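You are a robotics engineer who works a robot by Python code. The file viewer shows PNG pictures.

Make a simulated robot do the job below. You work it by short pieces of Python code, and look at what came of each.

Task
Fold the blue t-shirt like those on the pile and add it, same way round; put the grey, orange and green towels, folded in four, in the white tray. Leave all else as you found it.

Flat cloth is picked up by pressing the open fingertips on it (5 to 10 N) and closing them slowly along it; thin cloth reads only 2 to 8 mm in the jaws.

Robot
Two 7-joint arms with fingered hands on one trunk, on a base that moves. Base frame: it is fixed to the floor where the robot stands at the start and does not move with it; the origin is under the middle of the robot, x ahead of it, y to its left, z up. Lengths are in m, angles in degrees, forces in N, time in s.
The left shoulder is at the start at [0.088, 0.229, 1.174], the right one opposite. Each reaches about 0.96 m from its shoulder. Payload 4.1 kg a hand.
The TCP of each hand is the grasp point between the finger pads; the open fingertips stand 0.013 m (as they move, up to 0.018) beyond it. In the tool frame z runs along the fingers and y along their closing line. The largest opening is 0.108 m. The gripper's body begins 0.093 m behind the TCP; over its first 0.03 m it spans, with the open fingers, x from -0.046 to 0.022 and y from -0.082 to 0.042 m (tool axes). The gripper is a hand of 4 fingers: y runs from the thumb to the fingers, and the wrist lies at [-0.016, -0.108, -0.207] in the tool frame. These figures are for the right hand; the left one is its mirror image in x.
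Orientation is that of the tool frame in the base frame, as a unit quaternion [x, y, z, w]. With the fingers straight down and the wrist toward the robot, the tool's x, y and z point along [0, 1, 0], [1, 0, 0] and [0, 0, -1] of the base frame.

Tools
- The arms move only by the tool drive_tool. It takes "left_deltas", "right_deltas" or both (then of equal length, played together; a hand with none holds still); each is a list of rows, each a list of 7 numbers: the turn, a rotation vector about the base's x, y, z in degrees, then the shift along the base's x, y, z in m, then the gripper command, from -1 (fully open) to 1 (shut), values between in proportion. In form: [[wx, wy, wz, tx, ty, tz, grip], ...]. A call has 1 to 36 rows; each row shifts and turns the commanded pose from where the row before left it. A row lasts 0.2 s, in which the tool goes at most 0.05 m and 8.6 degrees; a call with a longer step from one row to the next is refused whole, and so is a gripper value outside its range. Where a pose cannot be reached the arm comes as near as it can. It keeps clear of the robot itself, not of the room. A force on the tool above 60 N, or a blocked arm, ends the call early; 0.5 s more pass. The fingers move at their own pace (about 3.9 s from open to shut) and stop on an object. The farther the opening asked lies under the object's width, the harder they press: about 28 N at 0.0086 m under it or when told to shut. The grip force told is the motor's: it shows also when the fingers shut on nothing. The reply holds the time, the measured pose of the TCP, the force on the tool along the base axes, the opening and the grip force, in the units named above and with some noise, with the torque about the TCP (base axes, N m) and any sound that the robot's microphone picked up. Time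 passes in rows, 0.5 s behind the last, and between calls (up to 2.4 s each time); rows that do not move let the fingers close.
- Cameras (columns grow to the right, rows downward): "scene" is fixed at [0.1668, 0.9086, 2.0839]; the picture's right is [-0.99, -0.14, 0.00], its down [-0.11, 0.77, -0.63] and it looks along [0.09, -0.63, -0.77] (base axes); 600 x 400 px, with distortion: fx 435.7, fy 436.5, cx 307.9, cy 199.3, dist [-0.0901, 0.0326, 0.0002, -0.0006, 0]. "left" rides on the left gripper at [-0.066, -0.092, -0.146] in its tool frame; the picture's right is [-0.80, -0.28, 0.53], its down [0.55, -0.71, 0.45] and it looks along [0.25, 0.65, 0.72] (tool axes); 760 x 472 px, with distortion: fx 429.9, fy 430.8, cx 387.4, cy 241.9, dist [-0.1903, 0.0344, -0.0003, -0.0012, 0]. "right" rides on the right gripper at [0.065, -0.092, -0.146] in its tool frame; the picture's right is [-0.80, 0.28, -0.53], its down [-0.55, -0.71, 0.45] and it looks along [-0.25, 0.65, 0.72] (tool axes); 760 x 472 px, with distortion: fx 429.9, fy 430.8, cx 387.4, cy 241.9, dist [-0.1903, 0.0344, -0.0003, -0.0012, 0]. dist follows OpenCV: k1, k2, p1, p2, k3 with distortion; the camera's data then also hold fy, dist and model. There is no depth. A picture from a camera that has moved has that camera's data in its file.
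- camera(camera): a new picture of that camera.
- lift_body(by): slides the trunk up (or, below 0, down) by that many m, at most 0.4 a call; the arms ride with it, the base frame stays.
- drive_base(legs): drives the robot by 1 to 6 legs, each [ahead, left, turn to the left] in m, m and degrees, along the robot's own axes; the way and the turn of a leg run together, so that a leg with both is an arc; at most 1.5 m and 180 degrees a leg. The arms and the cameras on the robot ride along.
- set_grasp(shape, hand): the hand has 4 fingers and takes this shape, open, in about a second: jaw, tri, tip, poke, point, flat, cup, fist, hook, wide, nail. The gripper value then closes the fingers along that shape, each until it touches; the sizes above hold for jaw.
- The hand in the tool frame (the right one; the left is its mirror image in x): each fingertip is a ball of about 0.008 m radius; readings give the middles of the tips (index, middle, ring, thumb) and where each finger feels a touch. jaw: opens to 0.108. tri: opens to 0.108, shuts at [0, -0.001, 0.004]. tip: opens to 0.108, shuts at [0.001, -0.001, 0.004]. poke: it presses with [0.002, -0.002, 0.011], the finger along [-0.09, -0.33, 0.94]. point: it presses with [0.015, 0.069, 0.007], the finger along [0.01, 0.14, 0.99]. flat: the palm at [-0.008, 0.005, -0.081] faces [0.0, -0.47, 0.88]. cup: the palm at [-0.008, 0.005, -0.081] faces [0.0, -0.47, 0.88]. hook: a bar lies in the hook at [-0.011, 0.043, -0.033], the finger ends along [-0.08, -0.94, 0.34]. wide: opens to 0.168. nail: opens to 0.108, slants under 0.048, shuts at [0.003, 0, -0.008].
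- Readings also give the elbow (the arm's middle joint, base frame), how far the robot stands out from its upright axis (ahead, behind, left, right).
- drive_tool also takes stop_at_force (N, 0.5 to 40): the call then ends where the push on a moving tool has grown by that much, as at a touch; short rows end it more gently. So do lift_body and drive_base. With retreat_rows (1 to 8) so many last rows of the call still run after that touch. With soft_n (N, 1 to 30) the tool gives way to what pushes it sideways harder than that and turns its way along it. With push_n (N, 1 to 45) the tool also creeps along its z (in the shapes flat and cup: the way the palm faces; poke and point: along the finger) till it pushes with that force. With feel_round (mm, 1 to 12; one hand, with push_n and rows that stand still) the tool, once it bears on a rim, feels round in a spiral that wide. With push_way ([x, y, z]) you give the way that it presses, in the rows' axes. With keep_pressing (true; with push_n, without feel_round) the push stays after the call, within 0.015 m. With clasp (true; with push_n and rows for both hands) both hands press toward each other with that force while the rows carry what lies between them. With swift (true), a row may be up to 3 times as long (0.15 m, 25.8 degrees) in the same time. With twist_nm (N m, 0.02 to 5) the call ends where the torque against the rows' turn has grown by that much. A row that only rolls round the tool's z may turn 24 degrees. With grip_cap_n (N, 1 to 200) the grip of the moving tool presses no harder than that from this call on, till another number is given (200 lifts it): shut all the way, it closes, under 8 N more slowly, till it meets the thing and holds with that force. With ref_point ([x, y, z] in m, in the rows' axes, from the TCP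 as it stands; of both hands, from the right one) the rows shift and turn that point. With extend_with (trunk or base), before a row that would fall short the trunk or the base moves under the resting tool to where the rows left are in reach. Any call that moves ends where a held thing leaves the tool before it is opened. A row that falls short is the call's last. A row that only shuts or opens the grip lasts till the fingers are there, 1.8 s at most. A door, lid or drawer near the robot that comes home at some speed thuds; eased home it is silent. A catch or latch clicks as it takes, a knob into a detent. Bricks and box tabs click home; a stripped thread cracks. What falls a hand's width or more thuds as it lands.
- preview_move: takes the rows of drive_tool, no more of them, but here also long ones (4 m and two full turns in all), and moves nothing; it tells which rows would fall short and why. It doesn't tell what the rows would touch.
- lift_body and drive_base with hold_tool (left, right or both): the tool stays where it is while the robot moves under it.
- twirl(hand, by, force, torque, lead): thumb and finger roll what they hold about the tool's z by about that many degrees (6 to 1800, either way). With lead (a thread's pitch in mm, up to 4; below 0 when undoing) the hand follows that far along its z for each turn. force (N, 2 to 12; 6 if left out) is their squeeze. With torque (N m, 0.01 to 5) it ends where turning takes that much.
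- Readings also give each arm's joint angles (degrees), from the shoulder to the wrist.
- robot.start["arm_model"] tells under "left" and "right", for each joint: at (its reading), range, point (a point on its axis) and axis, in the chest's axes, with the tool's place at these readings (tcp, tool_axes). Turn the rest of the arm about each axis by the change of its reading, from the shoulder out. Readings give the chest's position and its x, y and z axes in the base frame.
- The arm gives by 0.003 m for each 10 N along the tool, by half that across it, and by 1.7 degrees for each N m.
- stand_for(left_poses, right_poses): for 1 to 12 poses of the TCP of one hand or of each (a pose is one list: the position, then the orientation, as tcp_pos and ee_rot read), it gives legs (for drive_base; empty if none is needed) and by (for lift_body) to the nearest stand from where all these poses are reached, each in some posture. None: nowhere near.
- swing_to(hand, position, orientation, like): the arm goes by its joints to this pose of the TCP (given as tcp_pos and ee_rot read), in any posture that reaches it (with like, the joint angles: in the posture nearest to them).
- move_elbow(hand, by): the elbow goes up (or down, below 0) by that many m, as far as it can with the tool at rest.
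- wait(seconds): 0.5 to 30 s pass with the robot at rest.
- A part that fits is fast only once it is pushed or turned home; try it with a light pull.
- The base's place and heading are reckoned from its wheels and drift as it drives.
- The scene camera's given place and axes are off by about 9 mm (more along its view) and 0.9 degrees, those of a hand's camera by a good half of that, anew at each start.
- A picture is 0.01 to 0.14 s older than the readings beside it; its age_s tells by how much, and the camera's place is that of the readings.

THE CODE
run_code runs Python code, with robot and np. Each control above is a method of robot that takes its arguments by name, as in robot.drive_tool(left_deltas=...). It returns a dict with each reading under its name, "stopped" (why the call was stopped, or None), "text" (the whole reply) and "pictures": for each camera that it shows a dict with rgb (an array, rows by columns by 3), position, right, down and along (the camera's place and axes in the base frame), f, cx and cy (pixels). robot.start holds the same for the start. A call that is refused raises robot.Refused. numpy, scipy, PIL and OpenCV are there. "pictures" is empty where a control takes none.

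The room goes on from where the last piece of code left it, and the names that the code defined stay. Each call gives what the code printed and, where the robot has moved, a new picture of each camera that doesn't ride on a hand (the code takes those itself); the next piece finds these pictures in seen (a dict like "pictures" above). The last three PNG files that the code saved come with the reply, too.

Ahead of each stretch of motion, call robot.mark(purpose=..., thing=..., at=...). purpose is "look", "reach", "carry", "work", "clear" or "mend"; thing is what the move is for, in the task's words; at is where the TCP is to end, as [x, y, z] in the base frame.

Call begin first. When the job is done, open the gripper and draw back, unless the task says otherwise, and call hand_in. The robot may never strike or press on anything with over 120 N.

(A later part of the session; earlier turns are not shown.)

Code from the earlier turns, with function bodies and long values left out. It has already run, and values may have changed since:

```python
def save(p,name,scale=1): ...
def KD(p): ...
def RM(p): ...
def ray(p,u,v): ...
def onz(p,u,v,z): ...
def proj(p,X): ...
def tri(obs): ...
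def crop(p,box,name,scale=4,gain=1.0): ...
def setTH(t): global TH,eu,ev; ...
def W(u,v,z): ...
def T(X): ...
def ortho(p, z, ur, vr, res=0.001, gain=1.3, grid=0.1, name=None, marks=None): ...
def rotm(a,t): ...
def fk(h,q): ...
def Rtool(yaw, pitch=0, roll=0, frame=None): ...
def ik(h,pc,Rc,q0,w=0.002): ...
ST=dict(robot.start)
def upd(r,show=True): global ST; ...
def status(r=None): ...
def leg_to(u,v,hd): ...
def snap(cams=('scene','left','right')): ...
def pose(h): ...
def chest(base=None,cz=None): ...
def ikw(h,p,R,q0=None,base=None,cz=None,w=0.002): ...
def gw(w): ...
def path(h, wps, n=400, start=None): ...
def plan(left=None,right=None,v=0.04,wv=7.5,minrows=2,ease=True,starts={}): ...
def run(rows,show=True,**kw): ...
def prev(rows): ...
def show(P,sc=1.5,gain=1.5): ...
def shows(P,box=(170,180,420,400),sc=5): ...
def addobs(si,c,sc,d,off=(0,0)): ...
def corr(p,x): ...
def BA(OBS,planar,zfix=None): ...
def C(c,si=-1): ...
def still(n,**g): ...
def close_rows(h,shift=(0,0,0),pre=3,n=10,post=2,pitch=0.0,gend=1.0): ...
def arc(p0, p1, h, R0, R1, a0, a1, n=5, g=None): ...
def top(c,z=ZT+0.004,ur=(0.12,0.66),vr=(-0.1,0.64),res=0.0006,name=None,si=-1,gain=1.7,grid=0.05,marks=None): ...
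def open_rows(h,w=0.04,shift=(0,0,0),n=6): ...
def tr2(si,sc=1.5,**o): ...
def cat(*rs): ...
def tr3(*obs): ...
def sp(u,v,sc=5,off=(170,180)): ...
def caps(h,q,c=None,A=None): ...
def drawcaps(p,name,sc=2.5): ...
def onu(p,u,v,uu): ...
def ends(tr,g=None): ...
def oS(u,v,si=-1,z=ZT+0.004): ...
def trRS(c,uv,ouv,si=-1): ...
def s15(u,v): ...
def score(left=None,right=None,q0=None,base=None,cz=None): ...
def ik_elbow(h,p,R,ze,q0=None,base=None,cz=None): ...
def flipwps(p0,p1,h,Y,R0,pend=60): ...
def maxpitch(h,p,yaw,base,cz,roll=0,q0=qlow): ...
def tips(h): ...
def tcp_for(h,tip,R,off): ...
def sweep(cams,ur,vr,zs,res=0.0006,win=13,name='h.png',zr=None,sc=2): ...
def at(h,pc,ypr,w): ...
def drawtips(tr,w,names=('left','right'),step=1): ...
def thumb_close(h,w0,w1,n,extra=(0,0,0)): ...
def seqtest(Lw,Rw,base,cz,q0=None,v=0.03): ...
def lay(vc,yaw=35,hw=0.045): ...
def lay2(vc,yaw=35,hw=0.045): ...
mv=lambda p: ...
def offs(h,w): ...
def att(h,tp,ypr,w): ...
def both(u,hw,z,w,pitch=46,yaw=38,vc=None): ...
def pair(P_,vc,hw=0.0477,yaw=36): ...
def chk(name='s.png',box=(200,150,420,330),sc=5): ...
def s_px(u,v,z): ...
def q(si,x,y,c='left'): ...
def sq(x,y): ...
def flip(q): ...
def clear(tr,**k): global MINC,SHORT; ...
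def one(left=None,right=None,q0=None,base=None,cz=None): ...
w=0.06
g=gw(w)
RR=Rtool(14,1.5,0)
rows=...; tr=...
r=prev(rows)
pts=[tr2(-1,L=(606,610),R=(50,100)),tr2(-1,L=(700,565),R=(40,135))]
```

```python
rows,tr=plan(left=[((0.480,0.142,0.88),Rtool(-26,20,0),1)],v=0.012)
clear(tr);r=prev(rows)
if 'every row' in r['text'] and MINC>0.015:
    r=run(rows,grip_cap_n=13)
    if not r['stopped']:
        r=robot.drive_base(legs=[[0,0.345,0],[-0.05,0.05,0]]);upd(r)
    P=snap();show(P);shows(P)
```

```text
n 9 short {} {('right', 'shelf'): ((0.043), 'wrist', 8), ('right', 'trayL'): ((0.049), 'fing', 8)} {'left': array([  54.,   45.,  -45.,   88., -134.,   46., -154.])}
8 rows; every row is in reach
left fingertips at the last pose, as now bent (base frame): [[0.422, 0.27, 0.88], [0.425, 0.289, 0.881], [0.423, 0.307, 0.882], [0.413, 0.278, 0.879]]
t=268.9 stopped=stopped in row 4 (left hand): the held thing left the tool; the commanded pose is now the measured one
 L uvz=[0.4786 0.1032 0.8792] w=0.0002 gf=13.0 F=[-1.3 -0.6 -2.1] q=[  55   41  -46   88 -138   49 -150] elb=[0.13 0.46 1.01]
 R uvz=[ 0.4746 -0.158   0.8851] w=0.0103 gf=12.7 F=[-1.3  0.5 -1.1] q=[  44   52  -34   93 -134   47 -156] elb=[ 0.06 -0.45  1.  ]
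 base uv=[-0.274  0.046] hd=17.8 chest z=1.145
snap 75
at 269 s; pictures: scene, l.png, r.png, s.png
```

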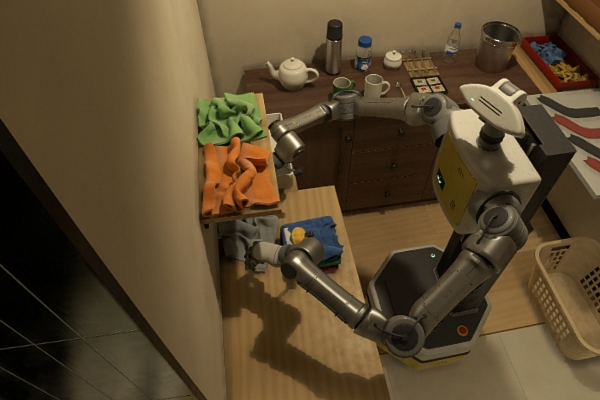

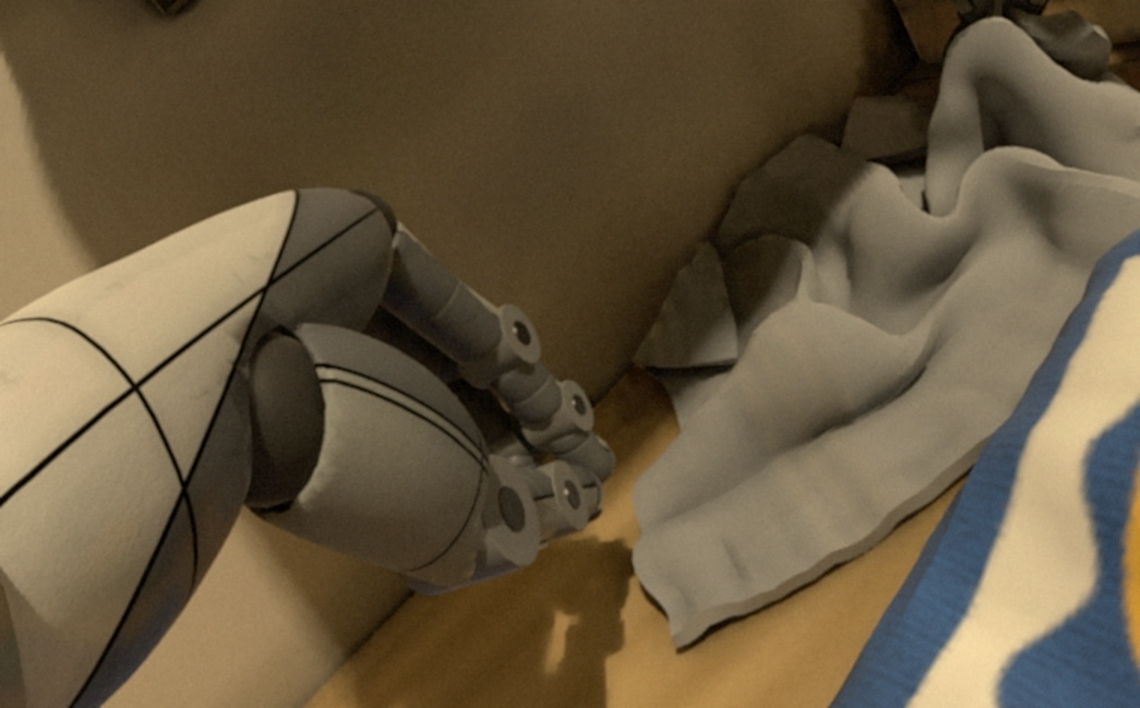

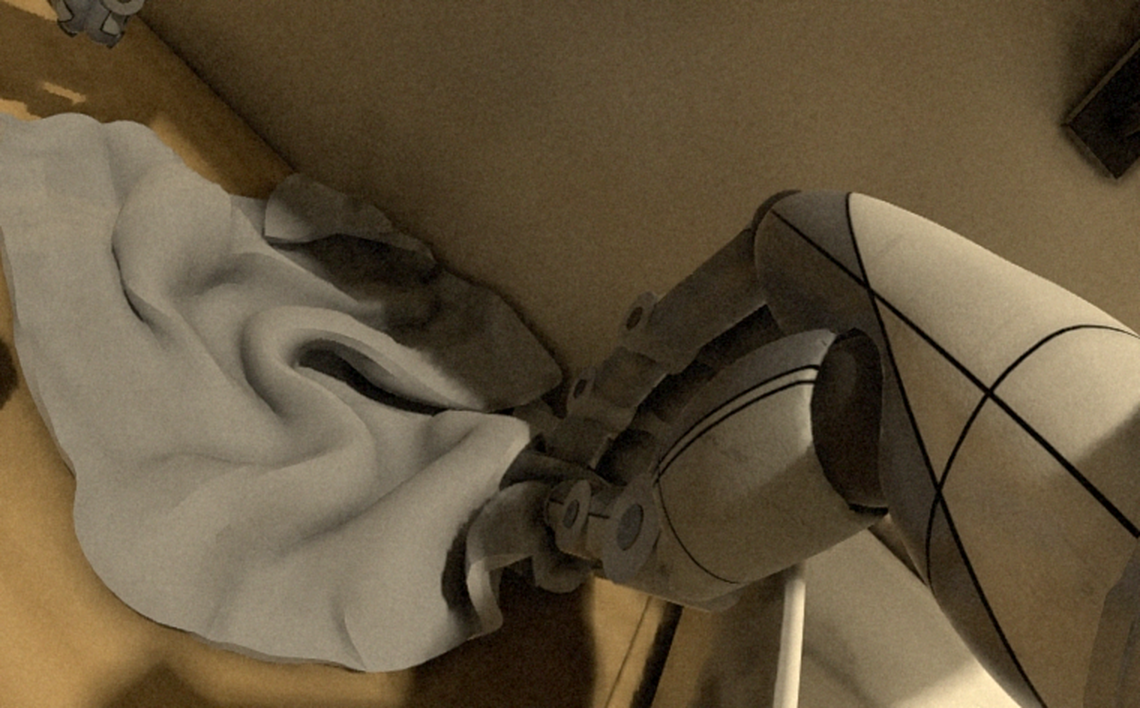

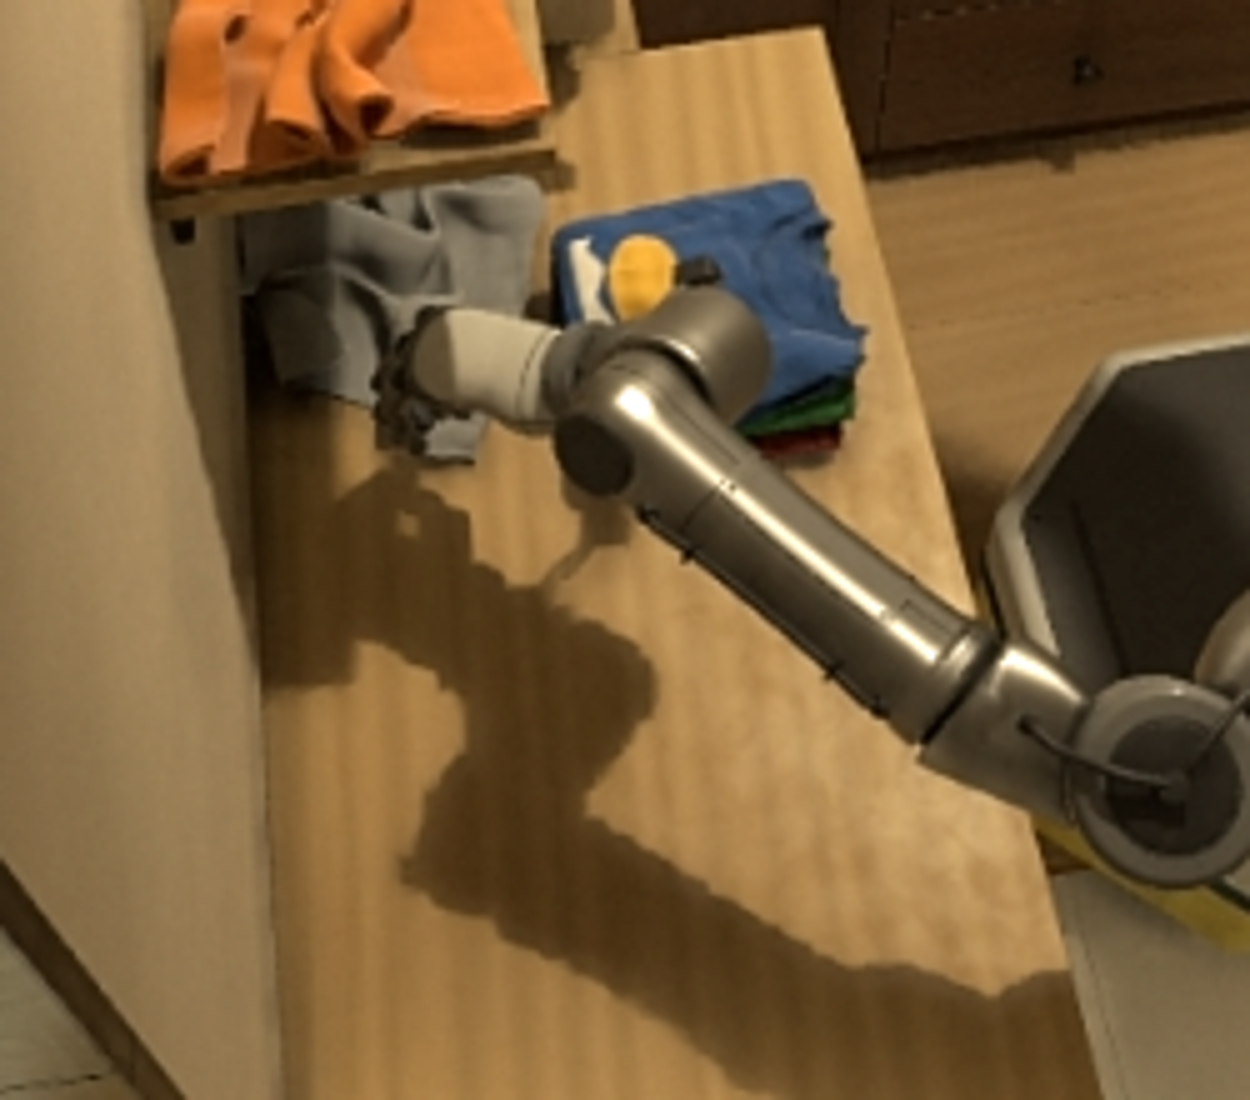

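```python
def trS(si,L=None,R=None,S=None,box=(170,180),sc=5):
    o=[]
    if L:o.append(q(si,*L))
    if R:o.append(q(si,*R,c='right'))
    if S:o.append(('scene',si,box[0]+(S[0]+.5)/sc-.5,box[1]+(S[1]+.5)/sc-.5))
    return tr3(*o)
trS(-1,L=(678,645),S=(474,461))
trS(-1,L=(634,550),R=(70,113));trS(-1,L=(636,495),R=(128,120))
top('left',z=0.82,ur=(0.38,0.62),vr=(-0.08,0.16),res=0.00028,gain=2.2)
```

```text
[0.4643 0.1124 0.8208] [0.0025, 0.0025]
[0.4896 0.1017 0.8311] [0.0041, 0.0041]
[0.5076 0.087  0.8347] [0.002, 0.002]
at 269 s; pictures: top_left.png
```

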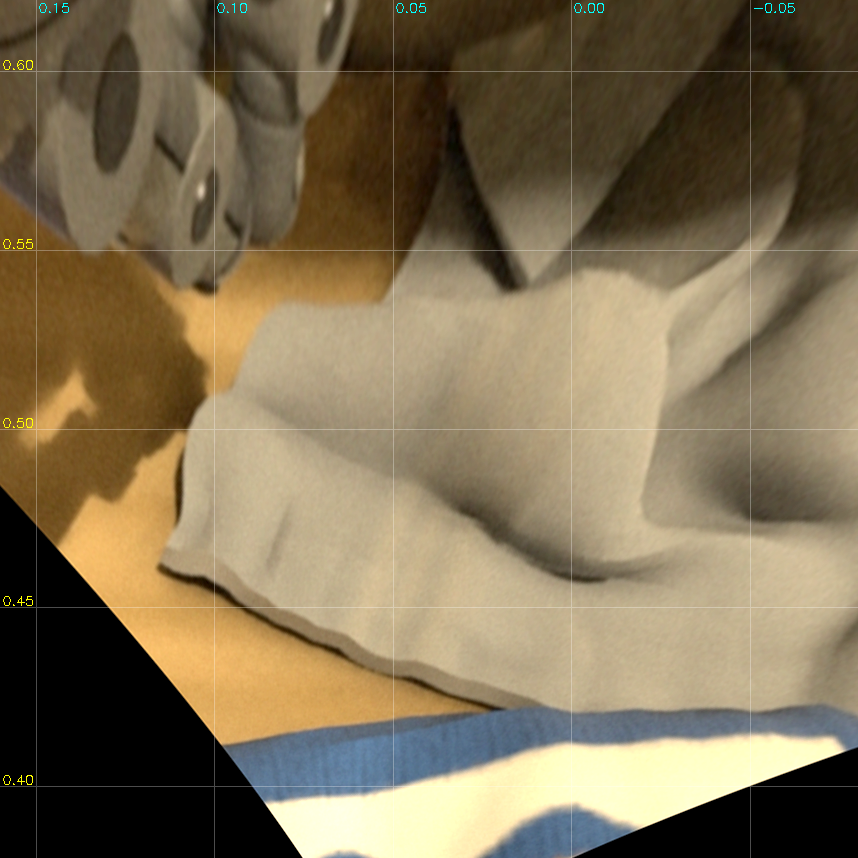

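```python
w=0.056;g=gw(w);RL=Rtool(-28,3,0)
rows,tr=plan(left=[((0.481,0.090,0.874),Rtool(-27,14,0),g),((0.487,0.078,0.856),Rtool(-28,6,0),g),((0.488,0.076,0.835),RL,g)],v=0.005,wv=2,ease=False)
for x in rows['left_deltas']: x[6]=g
clear(tr);r=prev(rows)
if 'every row' in r['text'] and MINC>0.010:
    robot.mark(purpose='mend',thing='grey towel',at=list(W(0.488,0.076,0.829)))
    run(rows,grip_cap_n=13)
    P0=snap()
    r=run(dict(left_deltas=close_rows('left',(-0.003,0.001,0),pre=4,n=12,post=2)),push_n=8,grip_cap_n=13)
    P=snap();show(P);print(tips('left'));crop(P0['left'],(260,150,600,472),'l0.png',3,2.0)
```

```text
n 13 short {} {('left', 'shelf'): ((0.049), 'wrist', 8), ('left', 'pile'): ((0.058), 'palm', 12), ('left', 'brk1'): ((0.058), 'wrist', 8), ('right', 'shelf'): ((0.043), 'wrist', 0), ('right', 'trayL'): ((0.05), 'fing', 12)} {'left': array([  63.,   31.,  -50.,   69., -125.,   57., -163.])}
12 rows; every row is in reach
left fingertips at the last pose, as now bent (base frame): [[0.448, 0.209, 0.832], [0.449, 0.228, 0.833], [0.45, 0.247, 0.836], [0.441, 0.217, 0.834]]
t=271.8 stopped=None
 L uvz=[0.4875 0.0753 0.8354] w=0.0544 gf=0.1 F=[-0.9 -0.6 -0.9] q=[  63   32  -52   70 -125   57 -162] elb=[0.17 0.4  1.03]
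 R uvz=[ 0.4748 -0.1584  0.8849] w=0.0103 gf=13.0 F=[-1.1  0.5 -1. ] q=[  44   52  -34   93 -135   47 -156] elb=[ 0.06 -0.45  1.  ]
 base uv=[-0.274  0.046] hd=17.8 chest z=1.145
snap 76
t=277.9 stopped=None
 L uvz=[0.4865 0.0751 0.8278] w=0.0194 gf=13.0 F=[1.9 0.4 7.6] q=[  63   32  -52   70 -125   55 -162] elb=[0.16 0.4  1.03]
 R uvz=[ 0.4744 -0.1585  0.8852] w=0.0103 gf=13.4 F=[-0.3  0.1  0. ] q=[  44   52  -34   93 -134   47 -156] elb=[ 0.06 -0.45  1.  ]
 base uv=[-0.274  0.046] hd=17.8 chest z=1.145
snap 77
[array([0.4972, 0.0594, 0.8259]), array([0.5073, 0.0754, 0.825 ]), array([0.5105, 0.0929, 0.828 ]), array([0.4798, 0.0776, 0.8273])]
at 278 s; pictures: scene, l.png, r.png, l0.png
```

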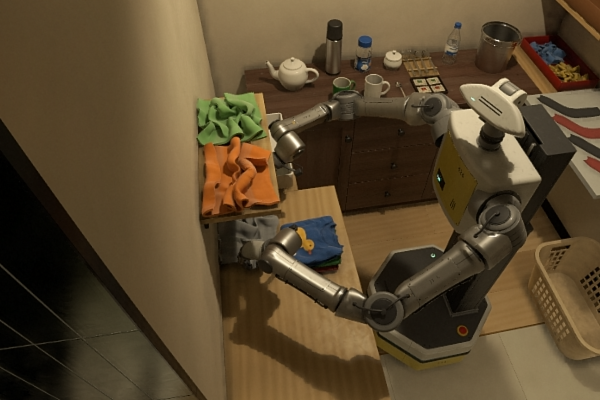

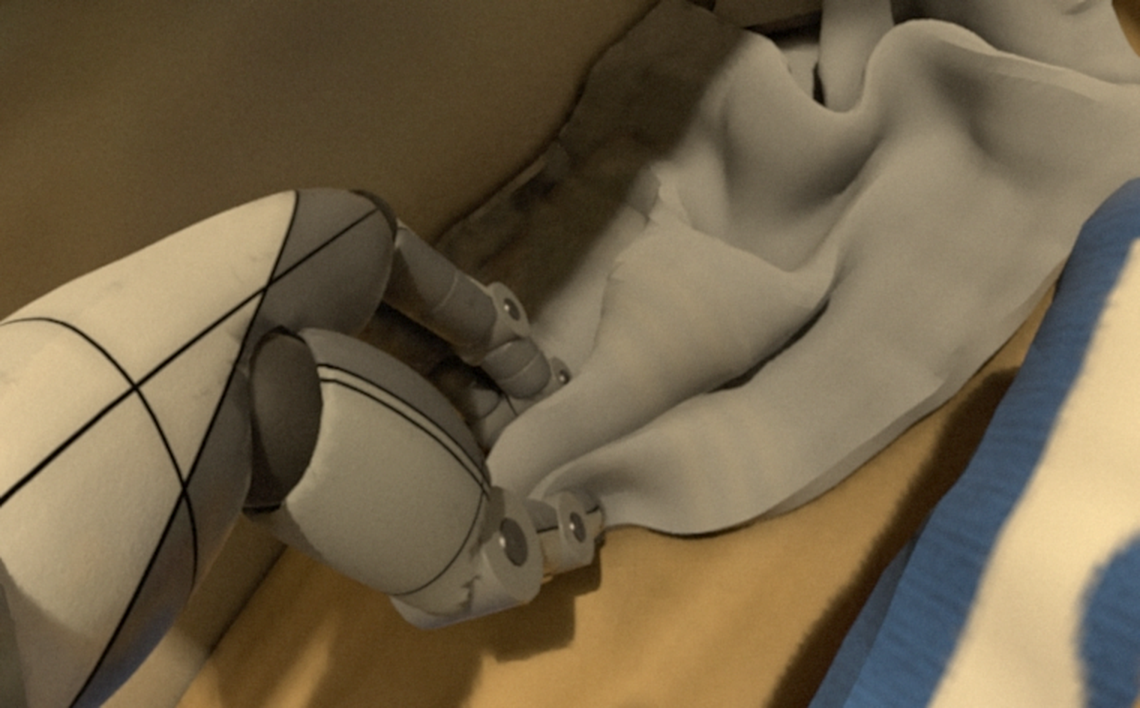

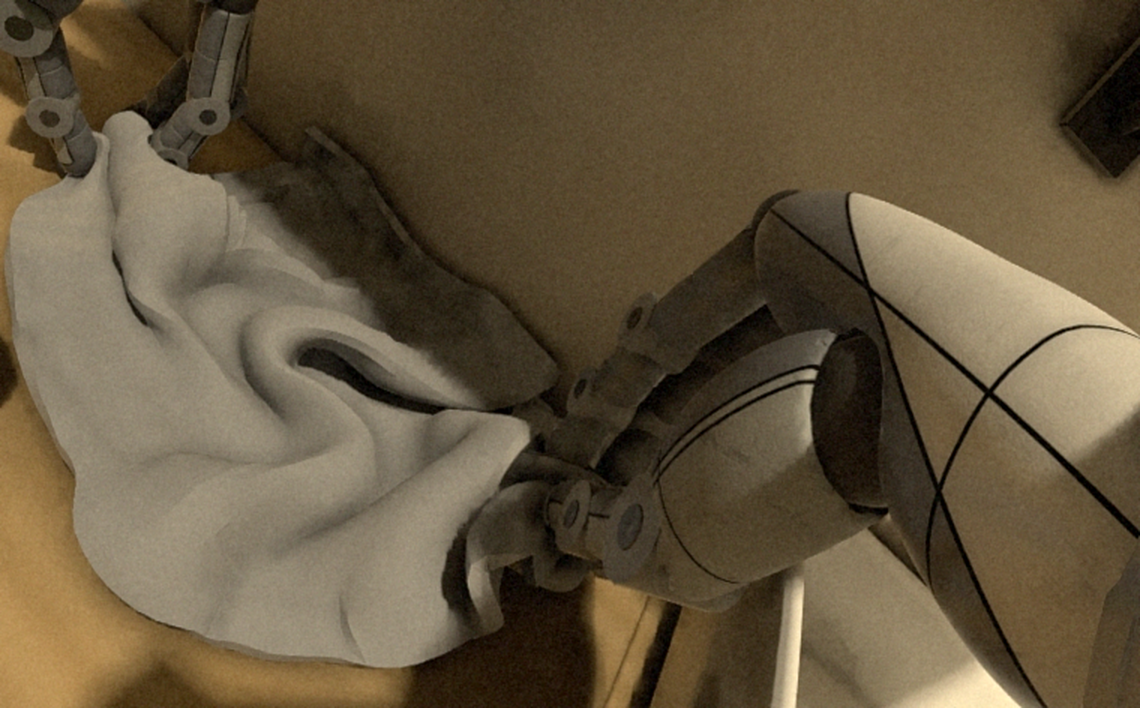

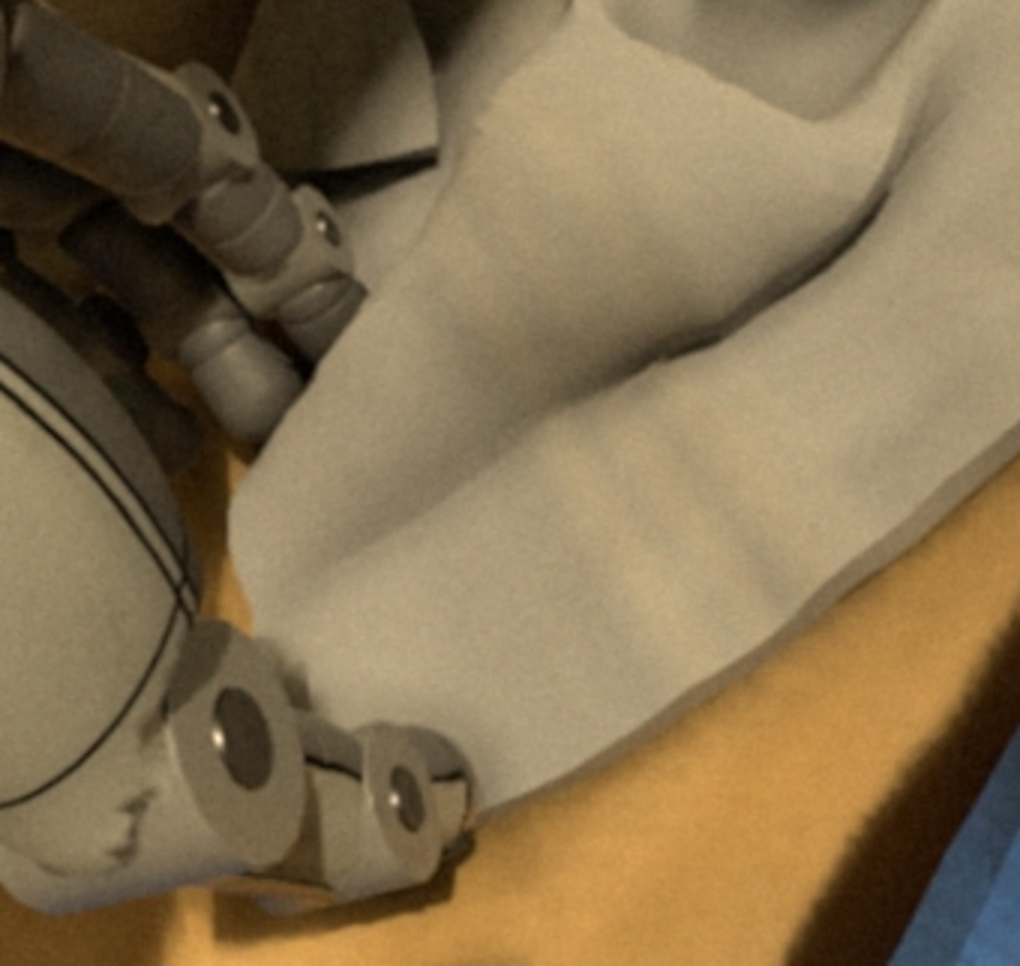

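```python
rows,tr=plan(left=[((0.485,0.088,0.858),Rtool(-27,13,0),1),((0.480,0.135,0.885),Rtool(-26,20,0),1)],v=0.013,wv=4)
clear(tr);r=prev(rows)
if 'every row' in r['text'] and MINC>0.015:
    robot.mark(purpose='carry',thing='grey towel',at=list(W(0.43,0.53,0.885)))
    r=run(rows,grip_cap_n=13)
    P=snap();show(P)
    print([T(onz(C('right',-1),x/1.5,y/1.5,0.825)).round(3).tolist() for x,y in[(100,500)]])
    top('right',z=0.825,ur=(0.32,0.62),vr=(-0.24,0.14),res=0.0004,gain=1.8,marks=[T(pose(h)[0]) for h in('left','right')])
```

```text
n 10 short {} {('left', 'pile'): ((0.051), 'palm', 0), ('right', 'shelf'): ((0.043), 'wrist', 9), ('right', 'trayL'): ((0.049), 'fing', 0)} {'left': array([  55.,   44.,  -46.,   88., -134.,   46., -153.])}
9 rows; every row is in reach
left fingertips at the last pose, as now bent (base frame): [[0.43, 0.264, 0.883], [0.434, 0.282, 0.882], [0.431, 0.299, 0.884], [0.408, 0.274, 0.878]]
t=280.2 stopped=None
 L uvz=[0.4786 0.1362 0.8798] w=0.0142 gf=12.9 F=[-1.4  1.3 -1. ] q=[  56   45  -47   89 -134   46 -152] elb=[0.12 0.49 1.03]
 R uvz=[ 0.4749 -0.1581  0.8849] w=0.0103 gf=12.7 F=[-0.5 -0.4  0.3] q=[  44   52  -34   93 -135   47 -156] elb=[ 0.06 -0.45  1.  ]
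 base uv=[-0.274  0.046] hd=17.8 chest z=1.145
snap 78
[[0.4, -0.066, 0.825]]
at 280 s; pictures: scene, l.png, r.png, top_right.png
```

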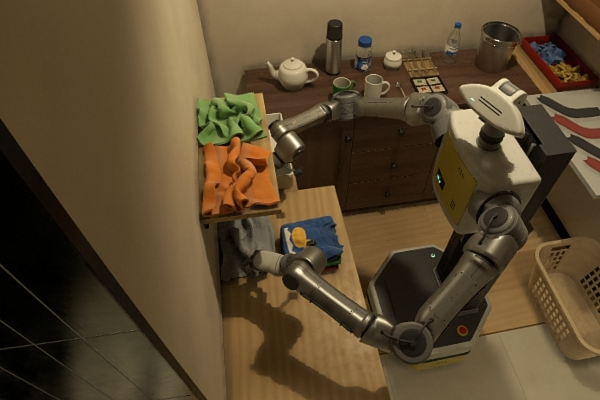

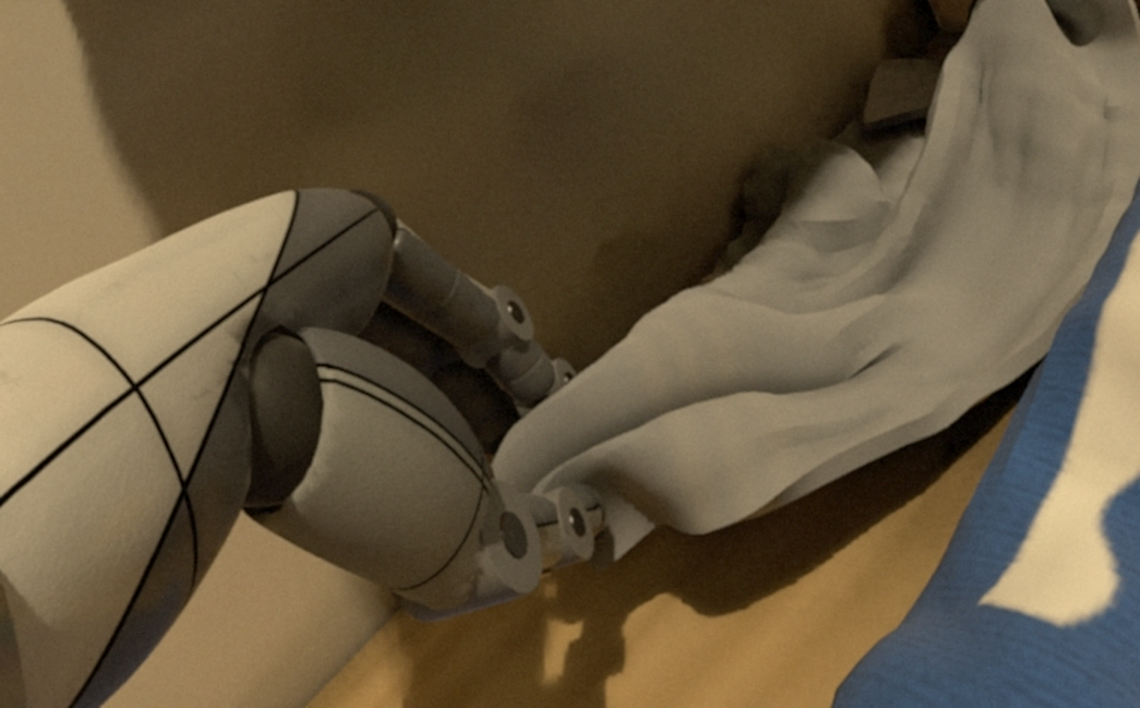

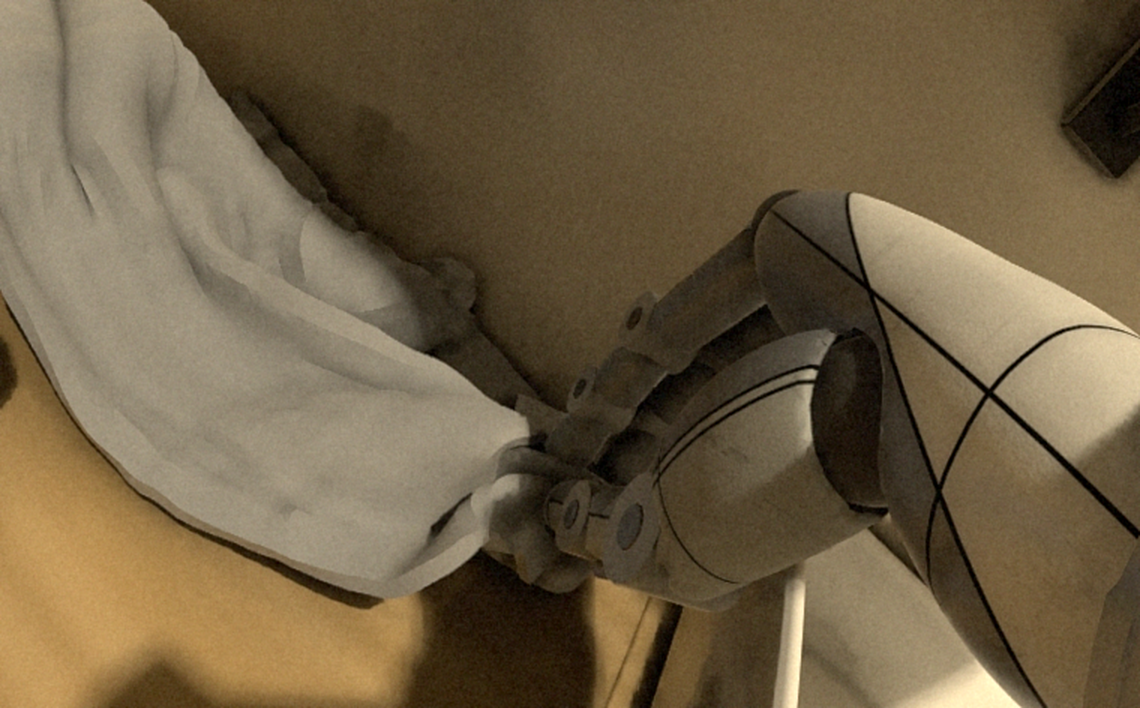

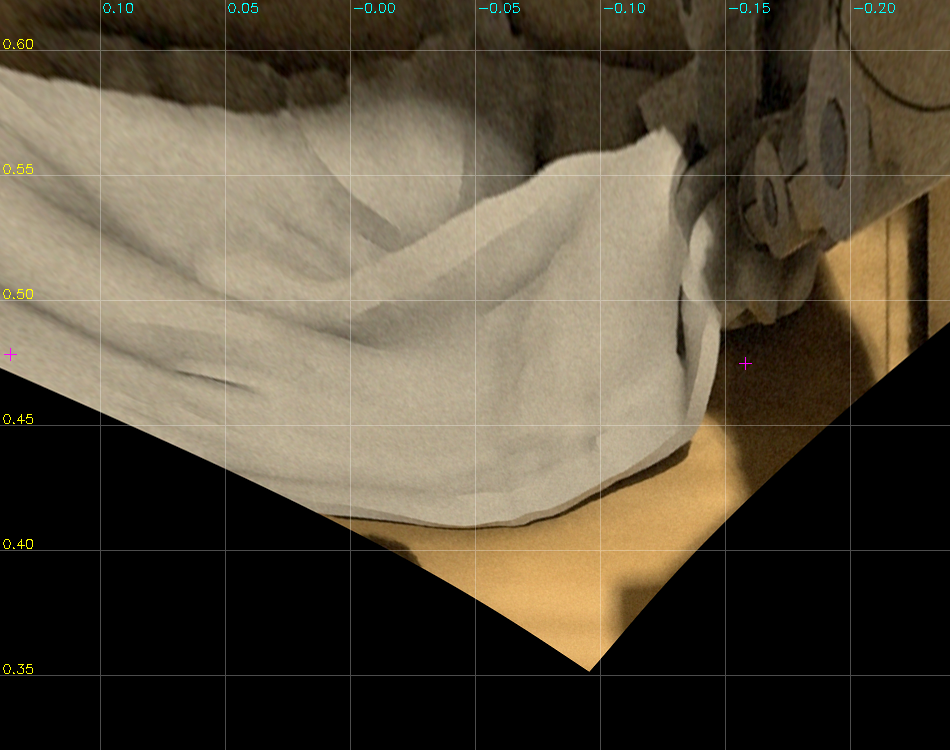

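```python
r=robot.drive_base(legs=[[0,0.345,0],[-0.05,0.04,0]]);upd(r)
P=snap();show(P);shows(P)
```

```text
t=283.9 stopped=None
 L uvz=[0.4285 0.5222 0.879 ] w=0.0130 gf=12.9 F=[-1.3  0.4 -2.1] q=[  56   45  -47   89 -134   46 -152] elb=[0.07 0.87 1.03]
 R uvz=[0.4264 0.2277 0.8842] w=0.0103 gf=12.7 F=[-0.1  0.   0.7] q=[  44   52  -34   93 -134   47 -156] elb=[ 0.01 -0.06  1.  ]
 base uv=[-0.318  0.428] hd=17.7 chest z=1.145
snap 79
at 284 s; pictures: scene, l.png, r.png, s.png
```

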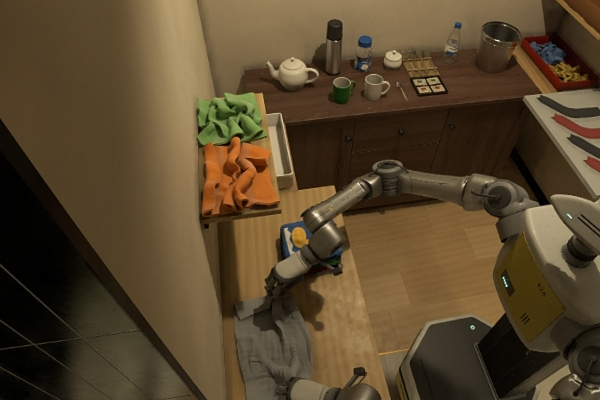

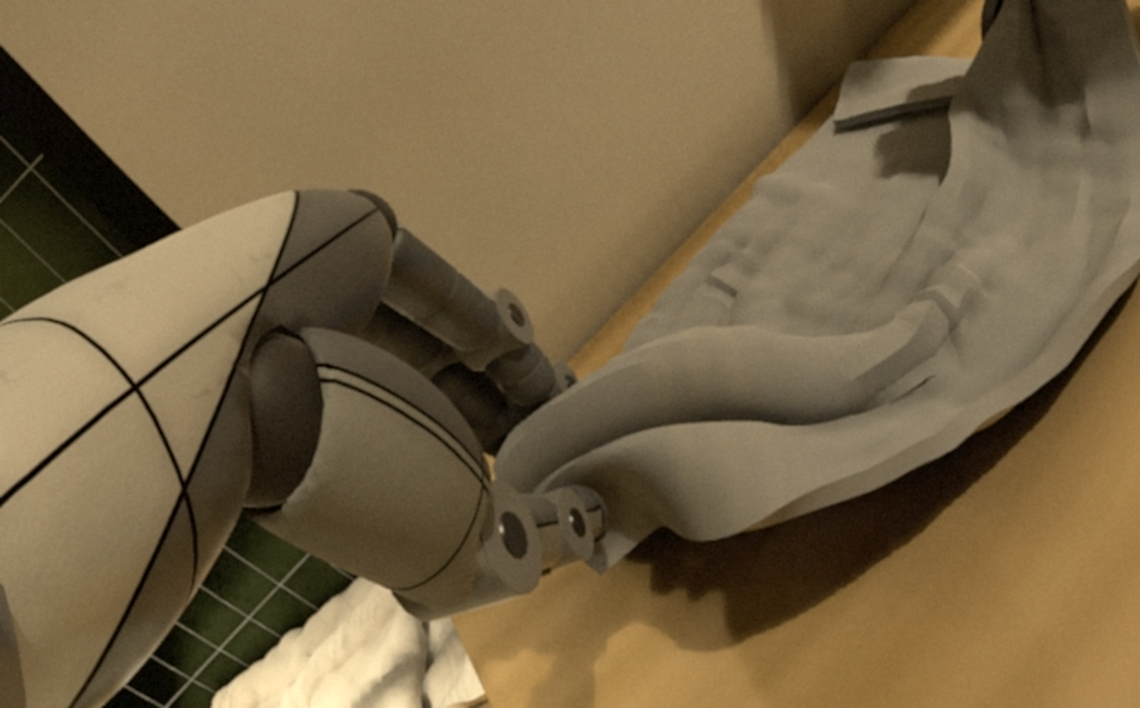

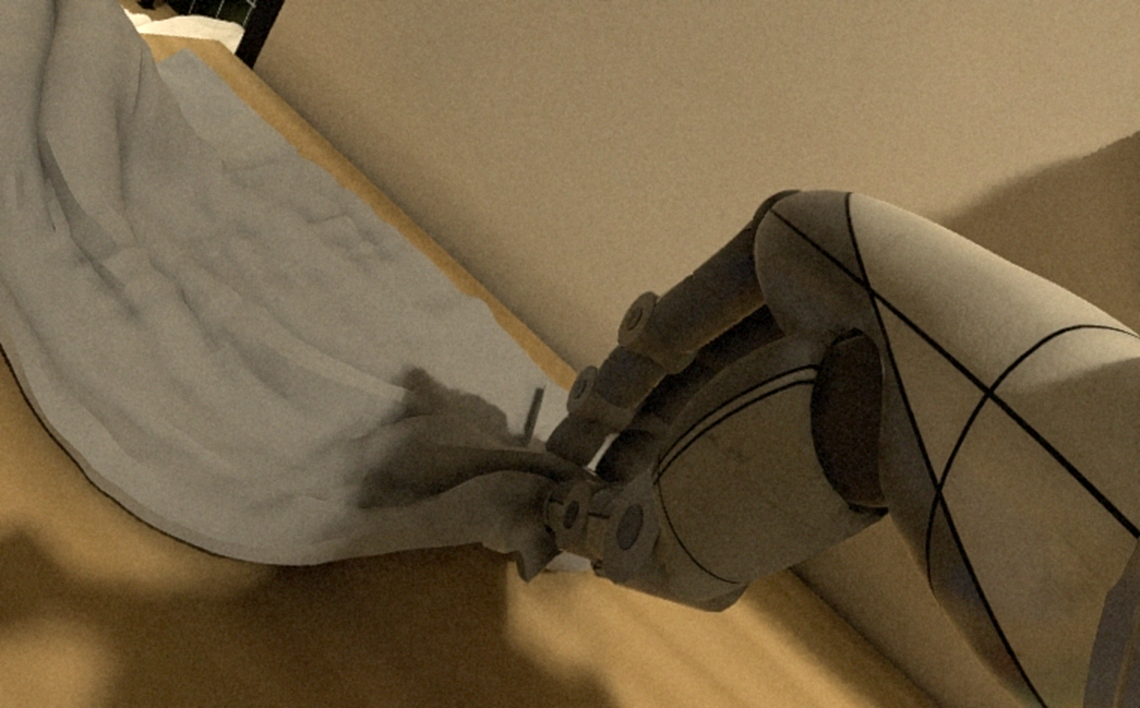

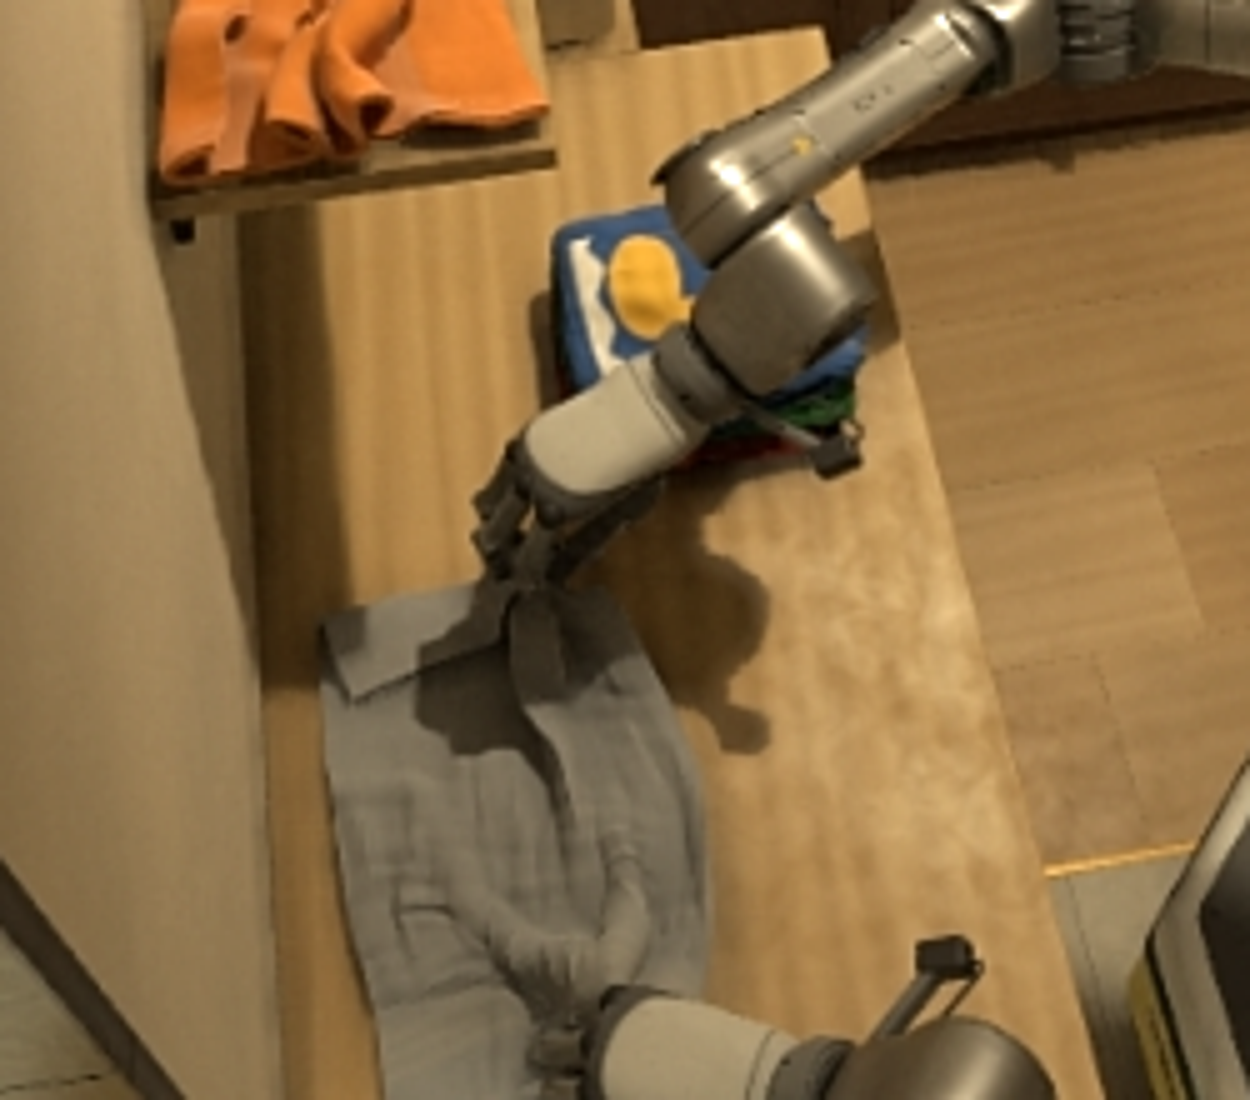

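```python
top('scene',z=0.818,ur=(0.14,0.63),vr=(0.1,0.64),res=0.0006,gain=1.6,marks=[T(pose(h)[0]) for h in('left','right')])
top('right',z=0.818,ur=(0.25,0.63),vr=(0.1,0.64),res=0.0006,gain=1.6)
top('left',z=0.818,ur=(0.25,0.63),vr=(0.1,0.64),res=0.0006,gain=1.6)
```

```text
at 284 s; pictures: top_scene.png, top_right.png, top_left.png
```

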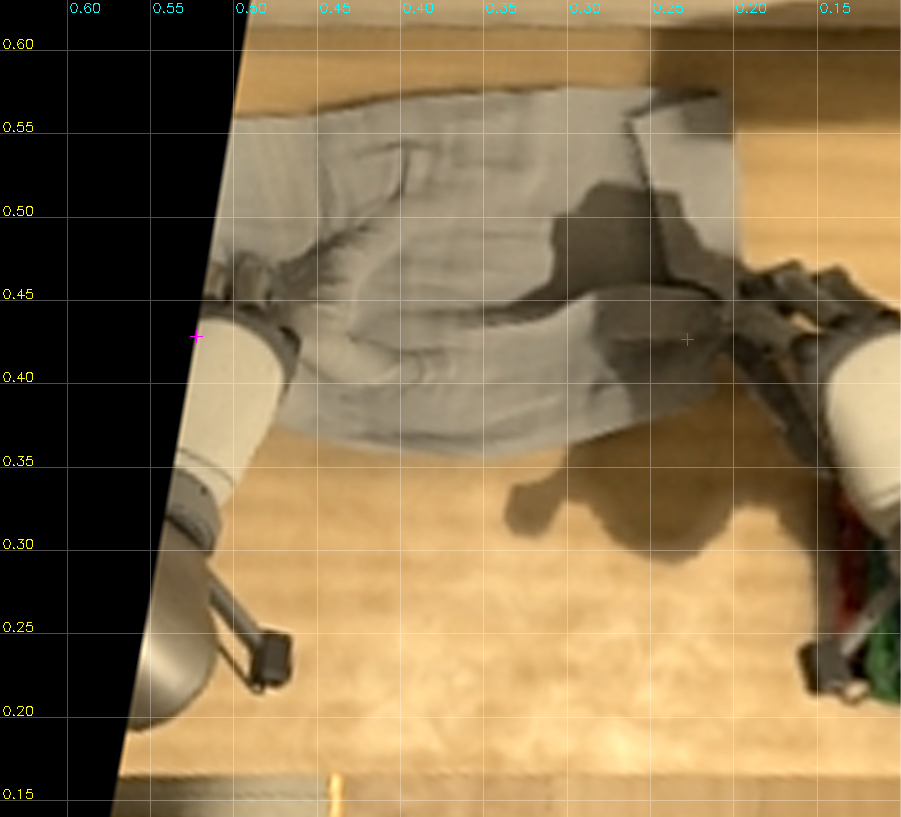

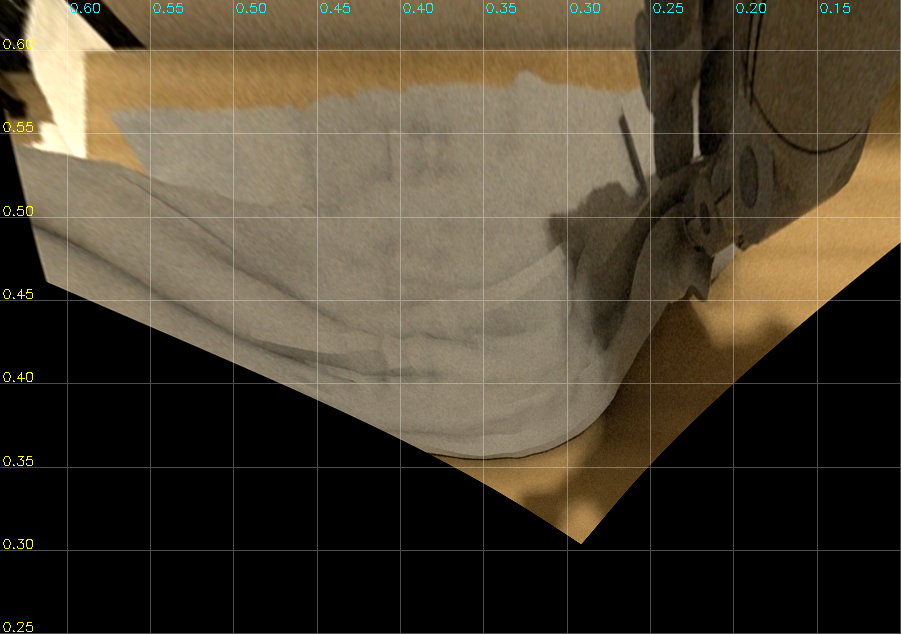

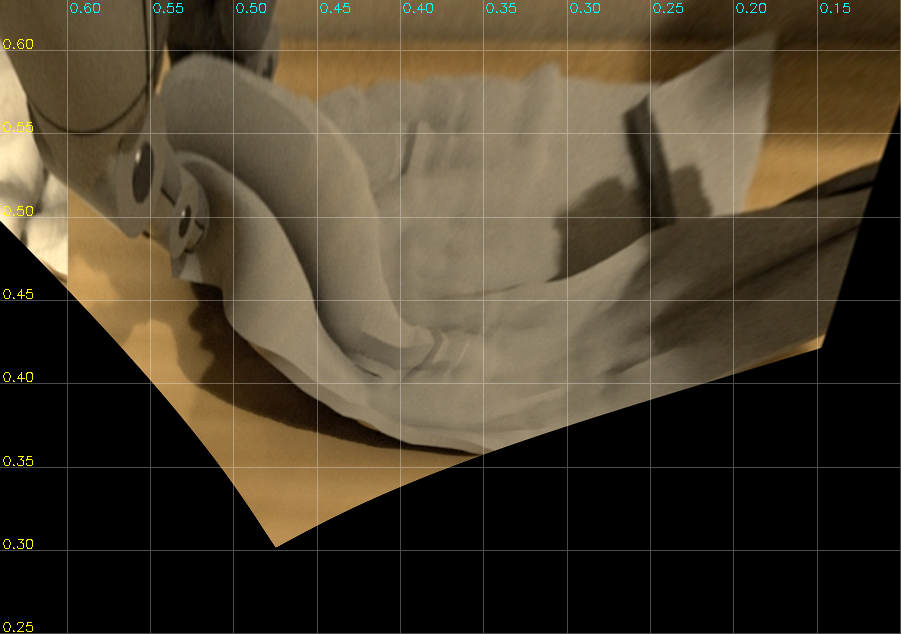

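```python
rows,tr=plan(left=[((0.425,0.545,0.95),Rtool(-22,20,0),1),((0.42,0.556,1.05),Rtool(-18,22,0),1)],
  right=[((0.420,0.220,0.95),Rtool(10,22,0),1),((0.415,0.214,1.05),Rtool(4,24,0),1)],v=0.022)
clear(tr);r=prev(rows)
if 'every row' in r['text'] and MINC>0.015:
    robot.mark(purpose='work',thing='grey towel',at=list(W(0.27,0.56,0.835)))
    r=run(rows,grip_cap_n=13)
    P=snap();show(P);shows(P)
```

```text
n 11 short {} {('right', 'shelf'): ((0.04), 'palm', 10), ('right', 'towels'): ((0.052), 'palm', 10)} {'left': array([  66.,   53.,  -40.,   96., -129.,   62., -144.]), 'right': array([  56.,   54.,  -26.,  103., -141.,   74., -140.])}
10 rows; every row is in reach
left fingertips at the last pose, as now bent (base frame): [[0.247, 0.648, 1.053], [0.247, 0.667, 1.052], [0.24, 0.684, 1.054], [0.225, 0.656, 1.047]]
right fingertips at the last pose, as now bent (base frame): [[0.339, 0.341, 1.052], [0.348, 0.326, 1.053], [0.348, 0.306, 1.055], [0.324, 0.328, 1.047]]
t=286.7 stopped=None
 L uvz=[0.4192 0.5559 1.0509] w=0.0121 gf=13.1 F=[-0.6 -0.2 -2.5] q=[  66   53  -40   97 -129   63 -144] elb=[0.07 0.9  1.12]
 R uvz=[0.4151 0.2144 1.0505] w=0.0099 gf=13.3 F=[ 1.5 -0.2 -1.5] q=[  56   55  -27  104 -140   74 -139] elb=[ 0.04 -0.07  1.08]
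 base uv=[-0.318  0.428] hd=17.7 chest z=1.145
snap 80
at 287 s; pictures: scene, l.png, r.png, s.png
```

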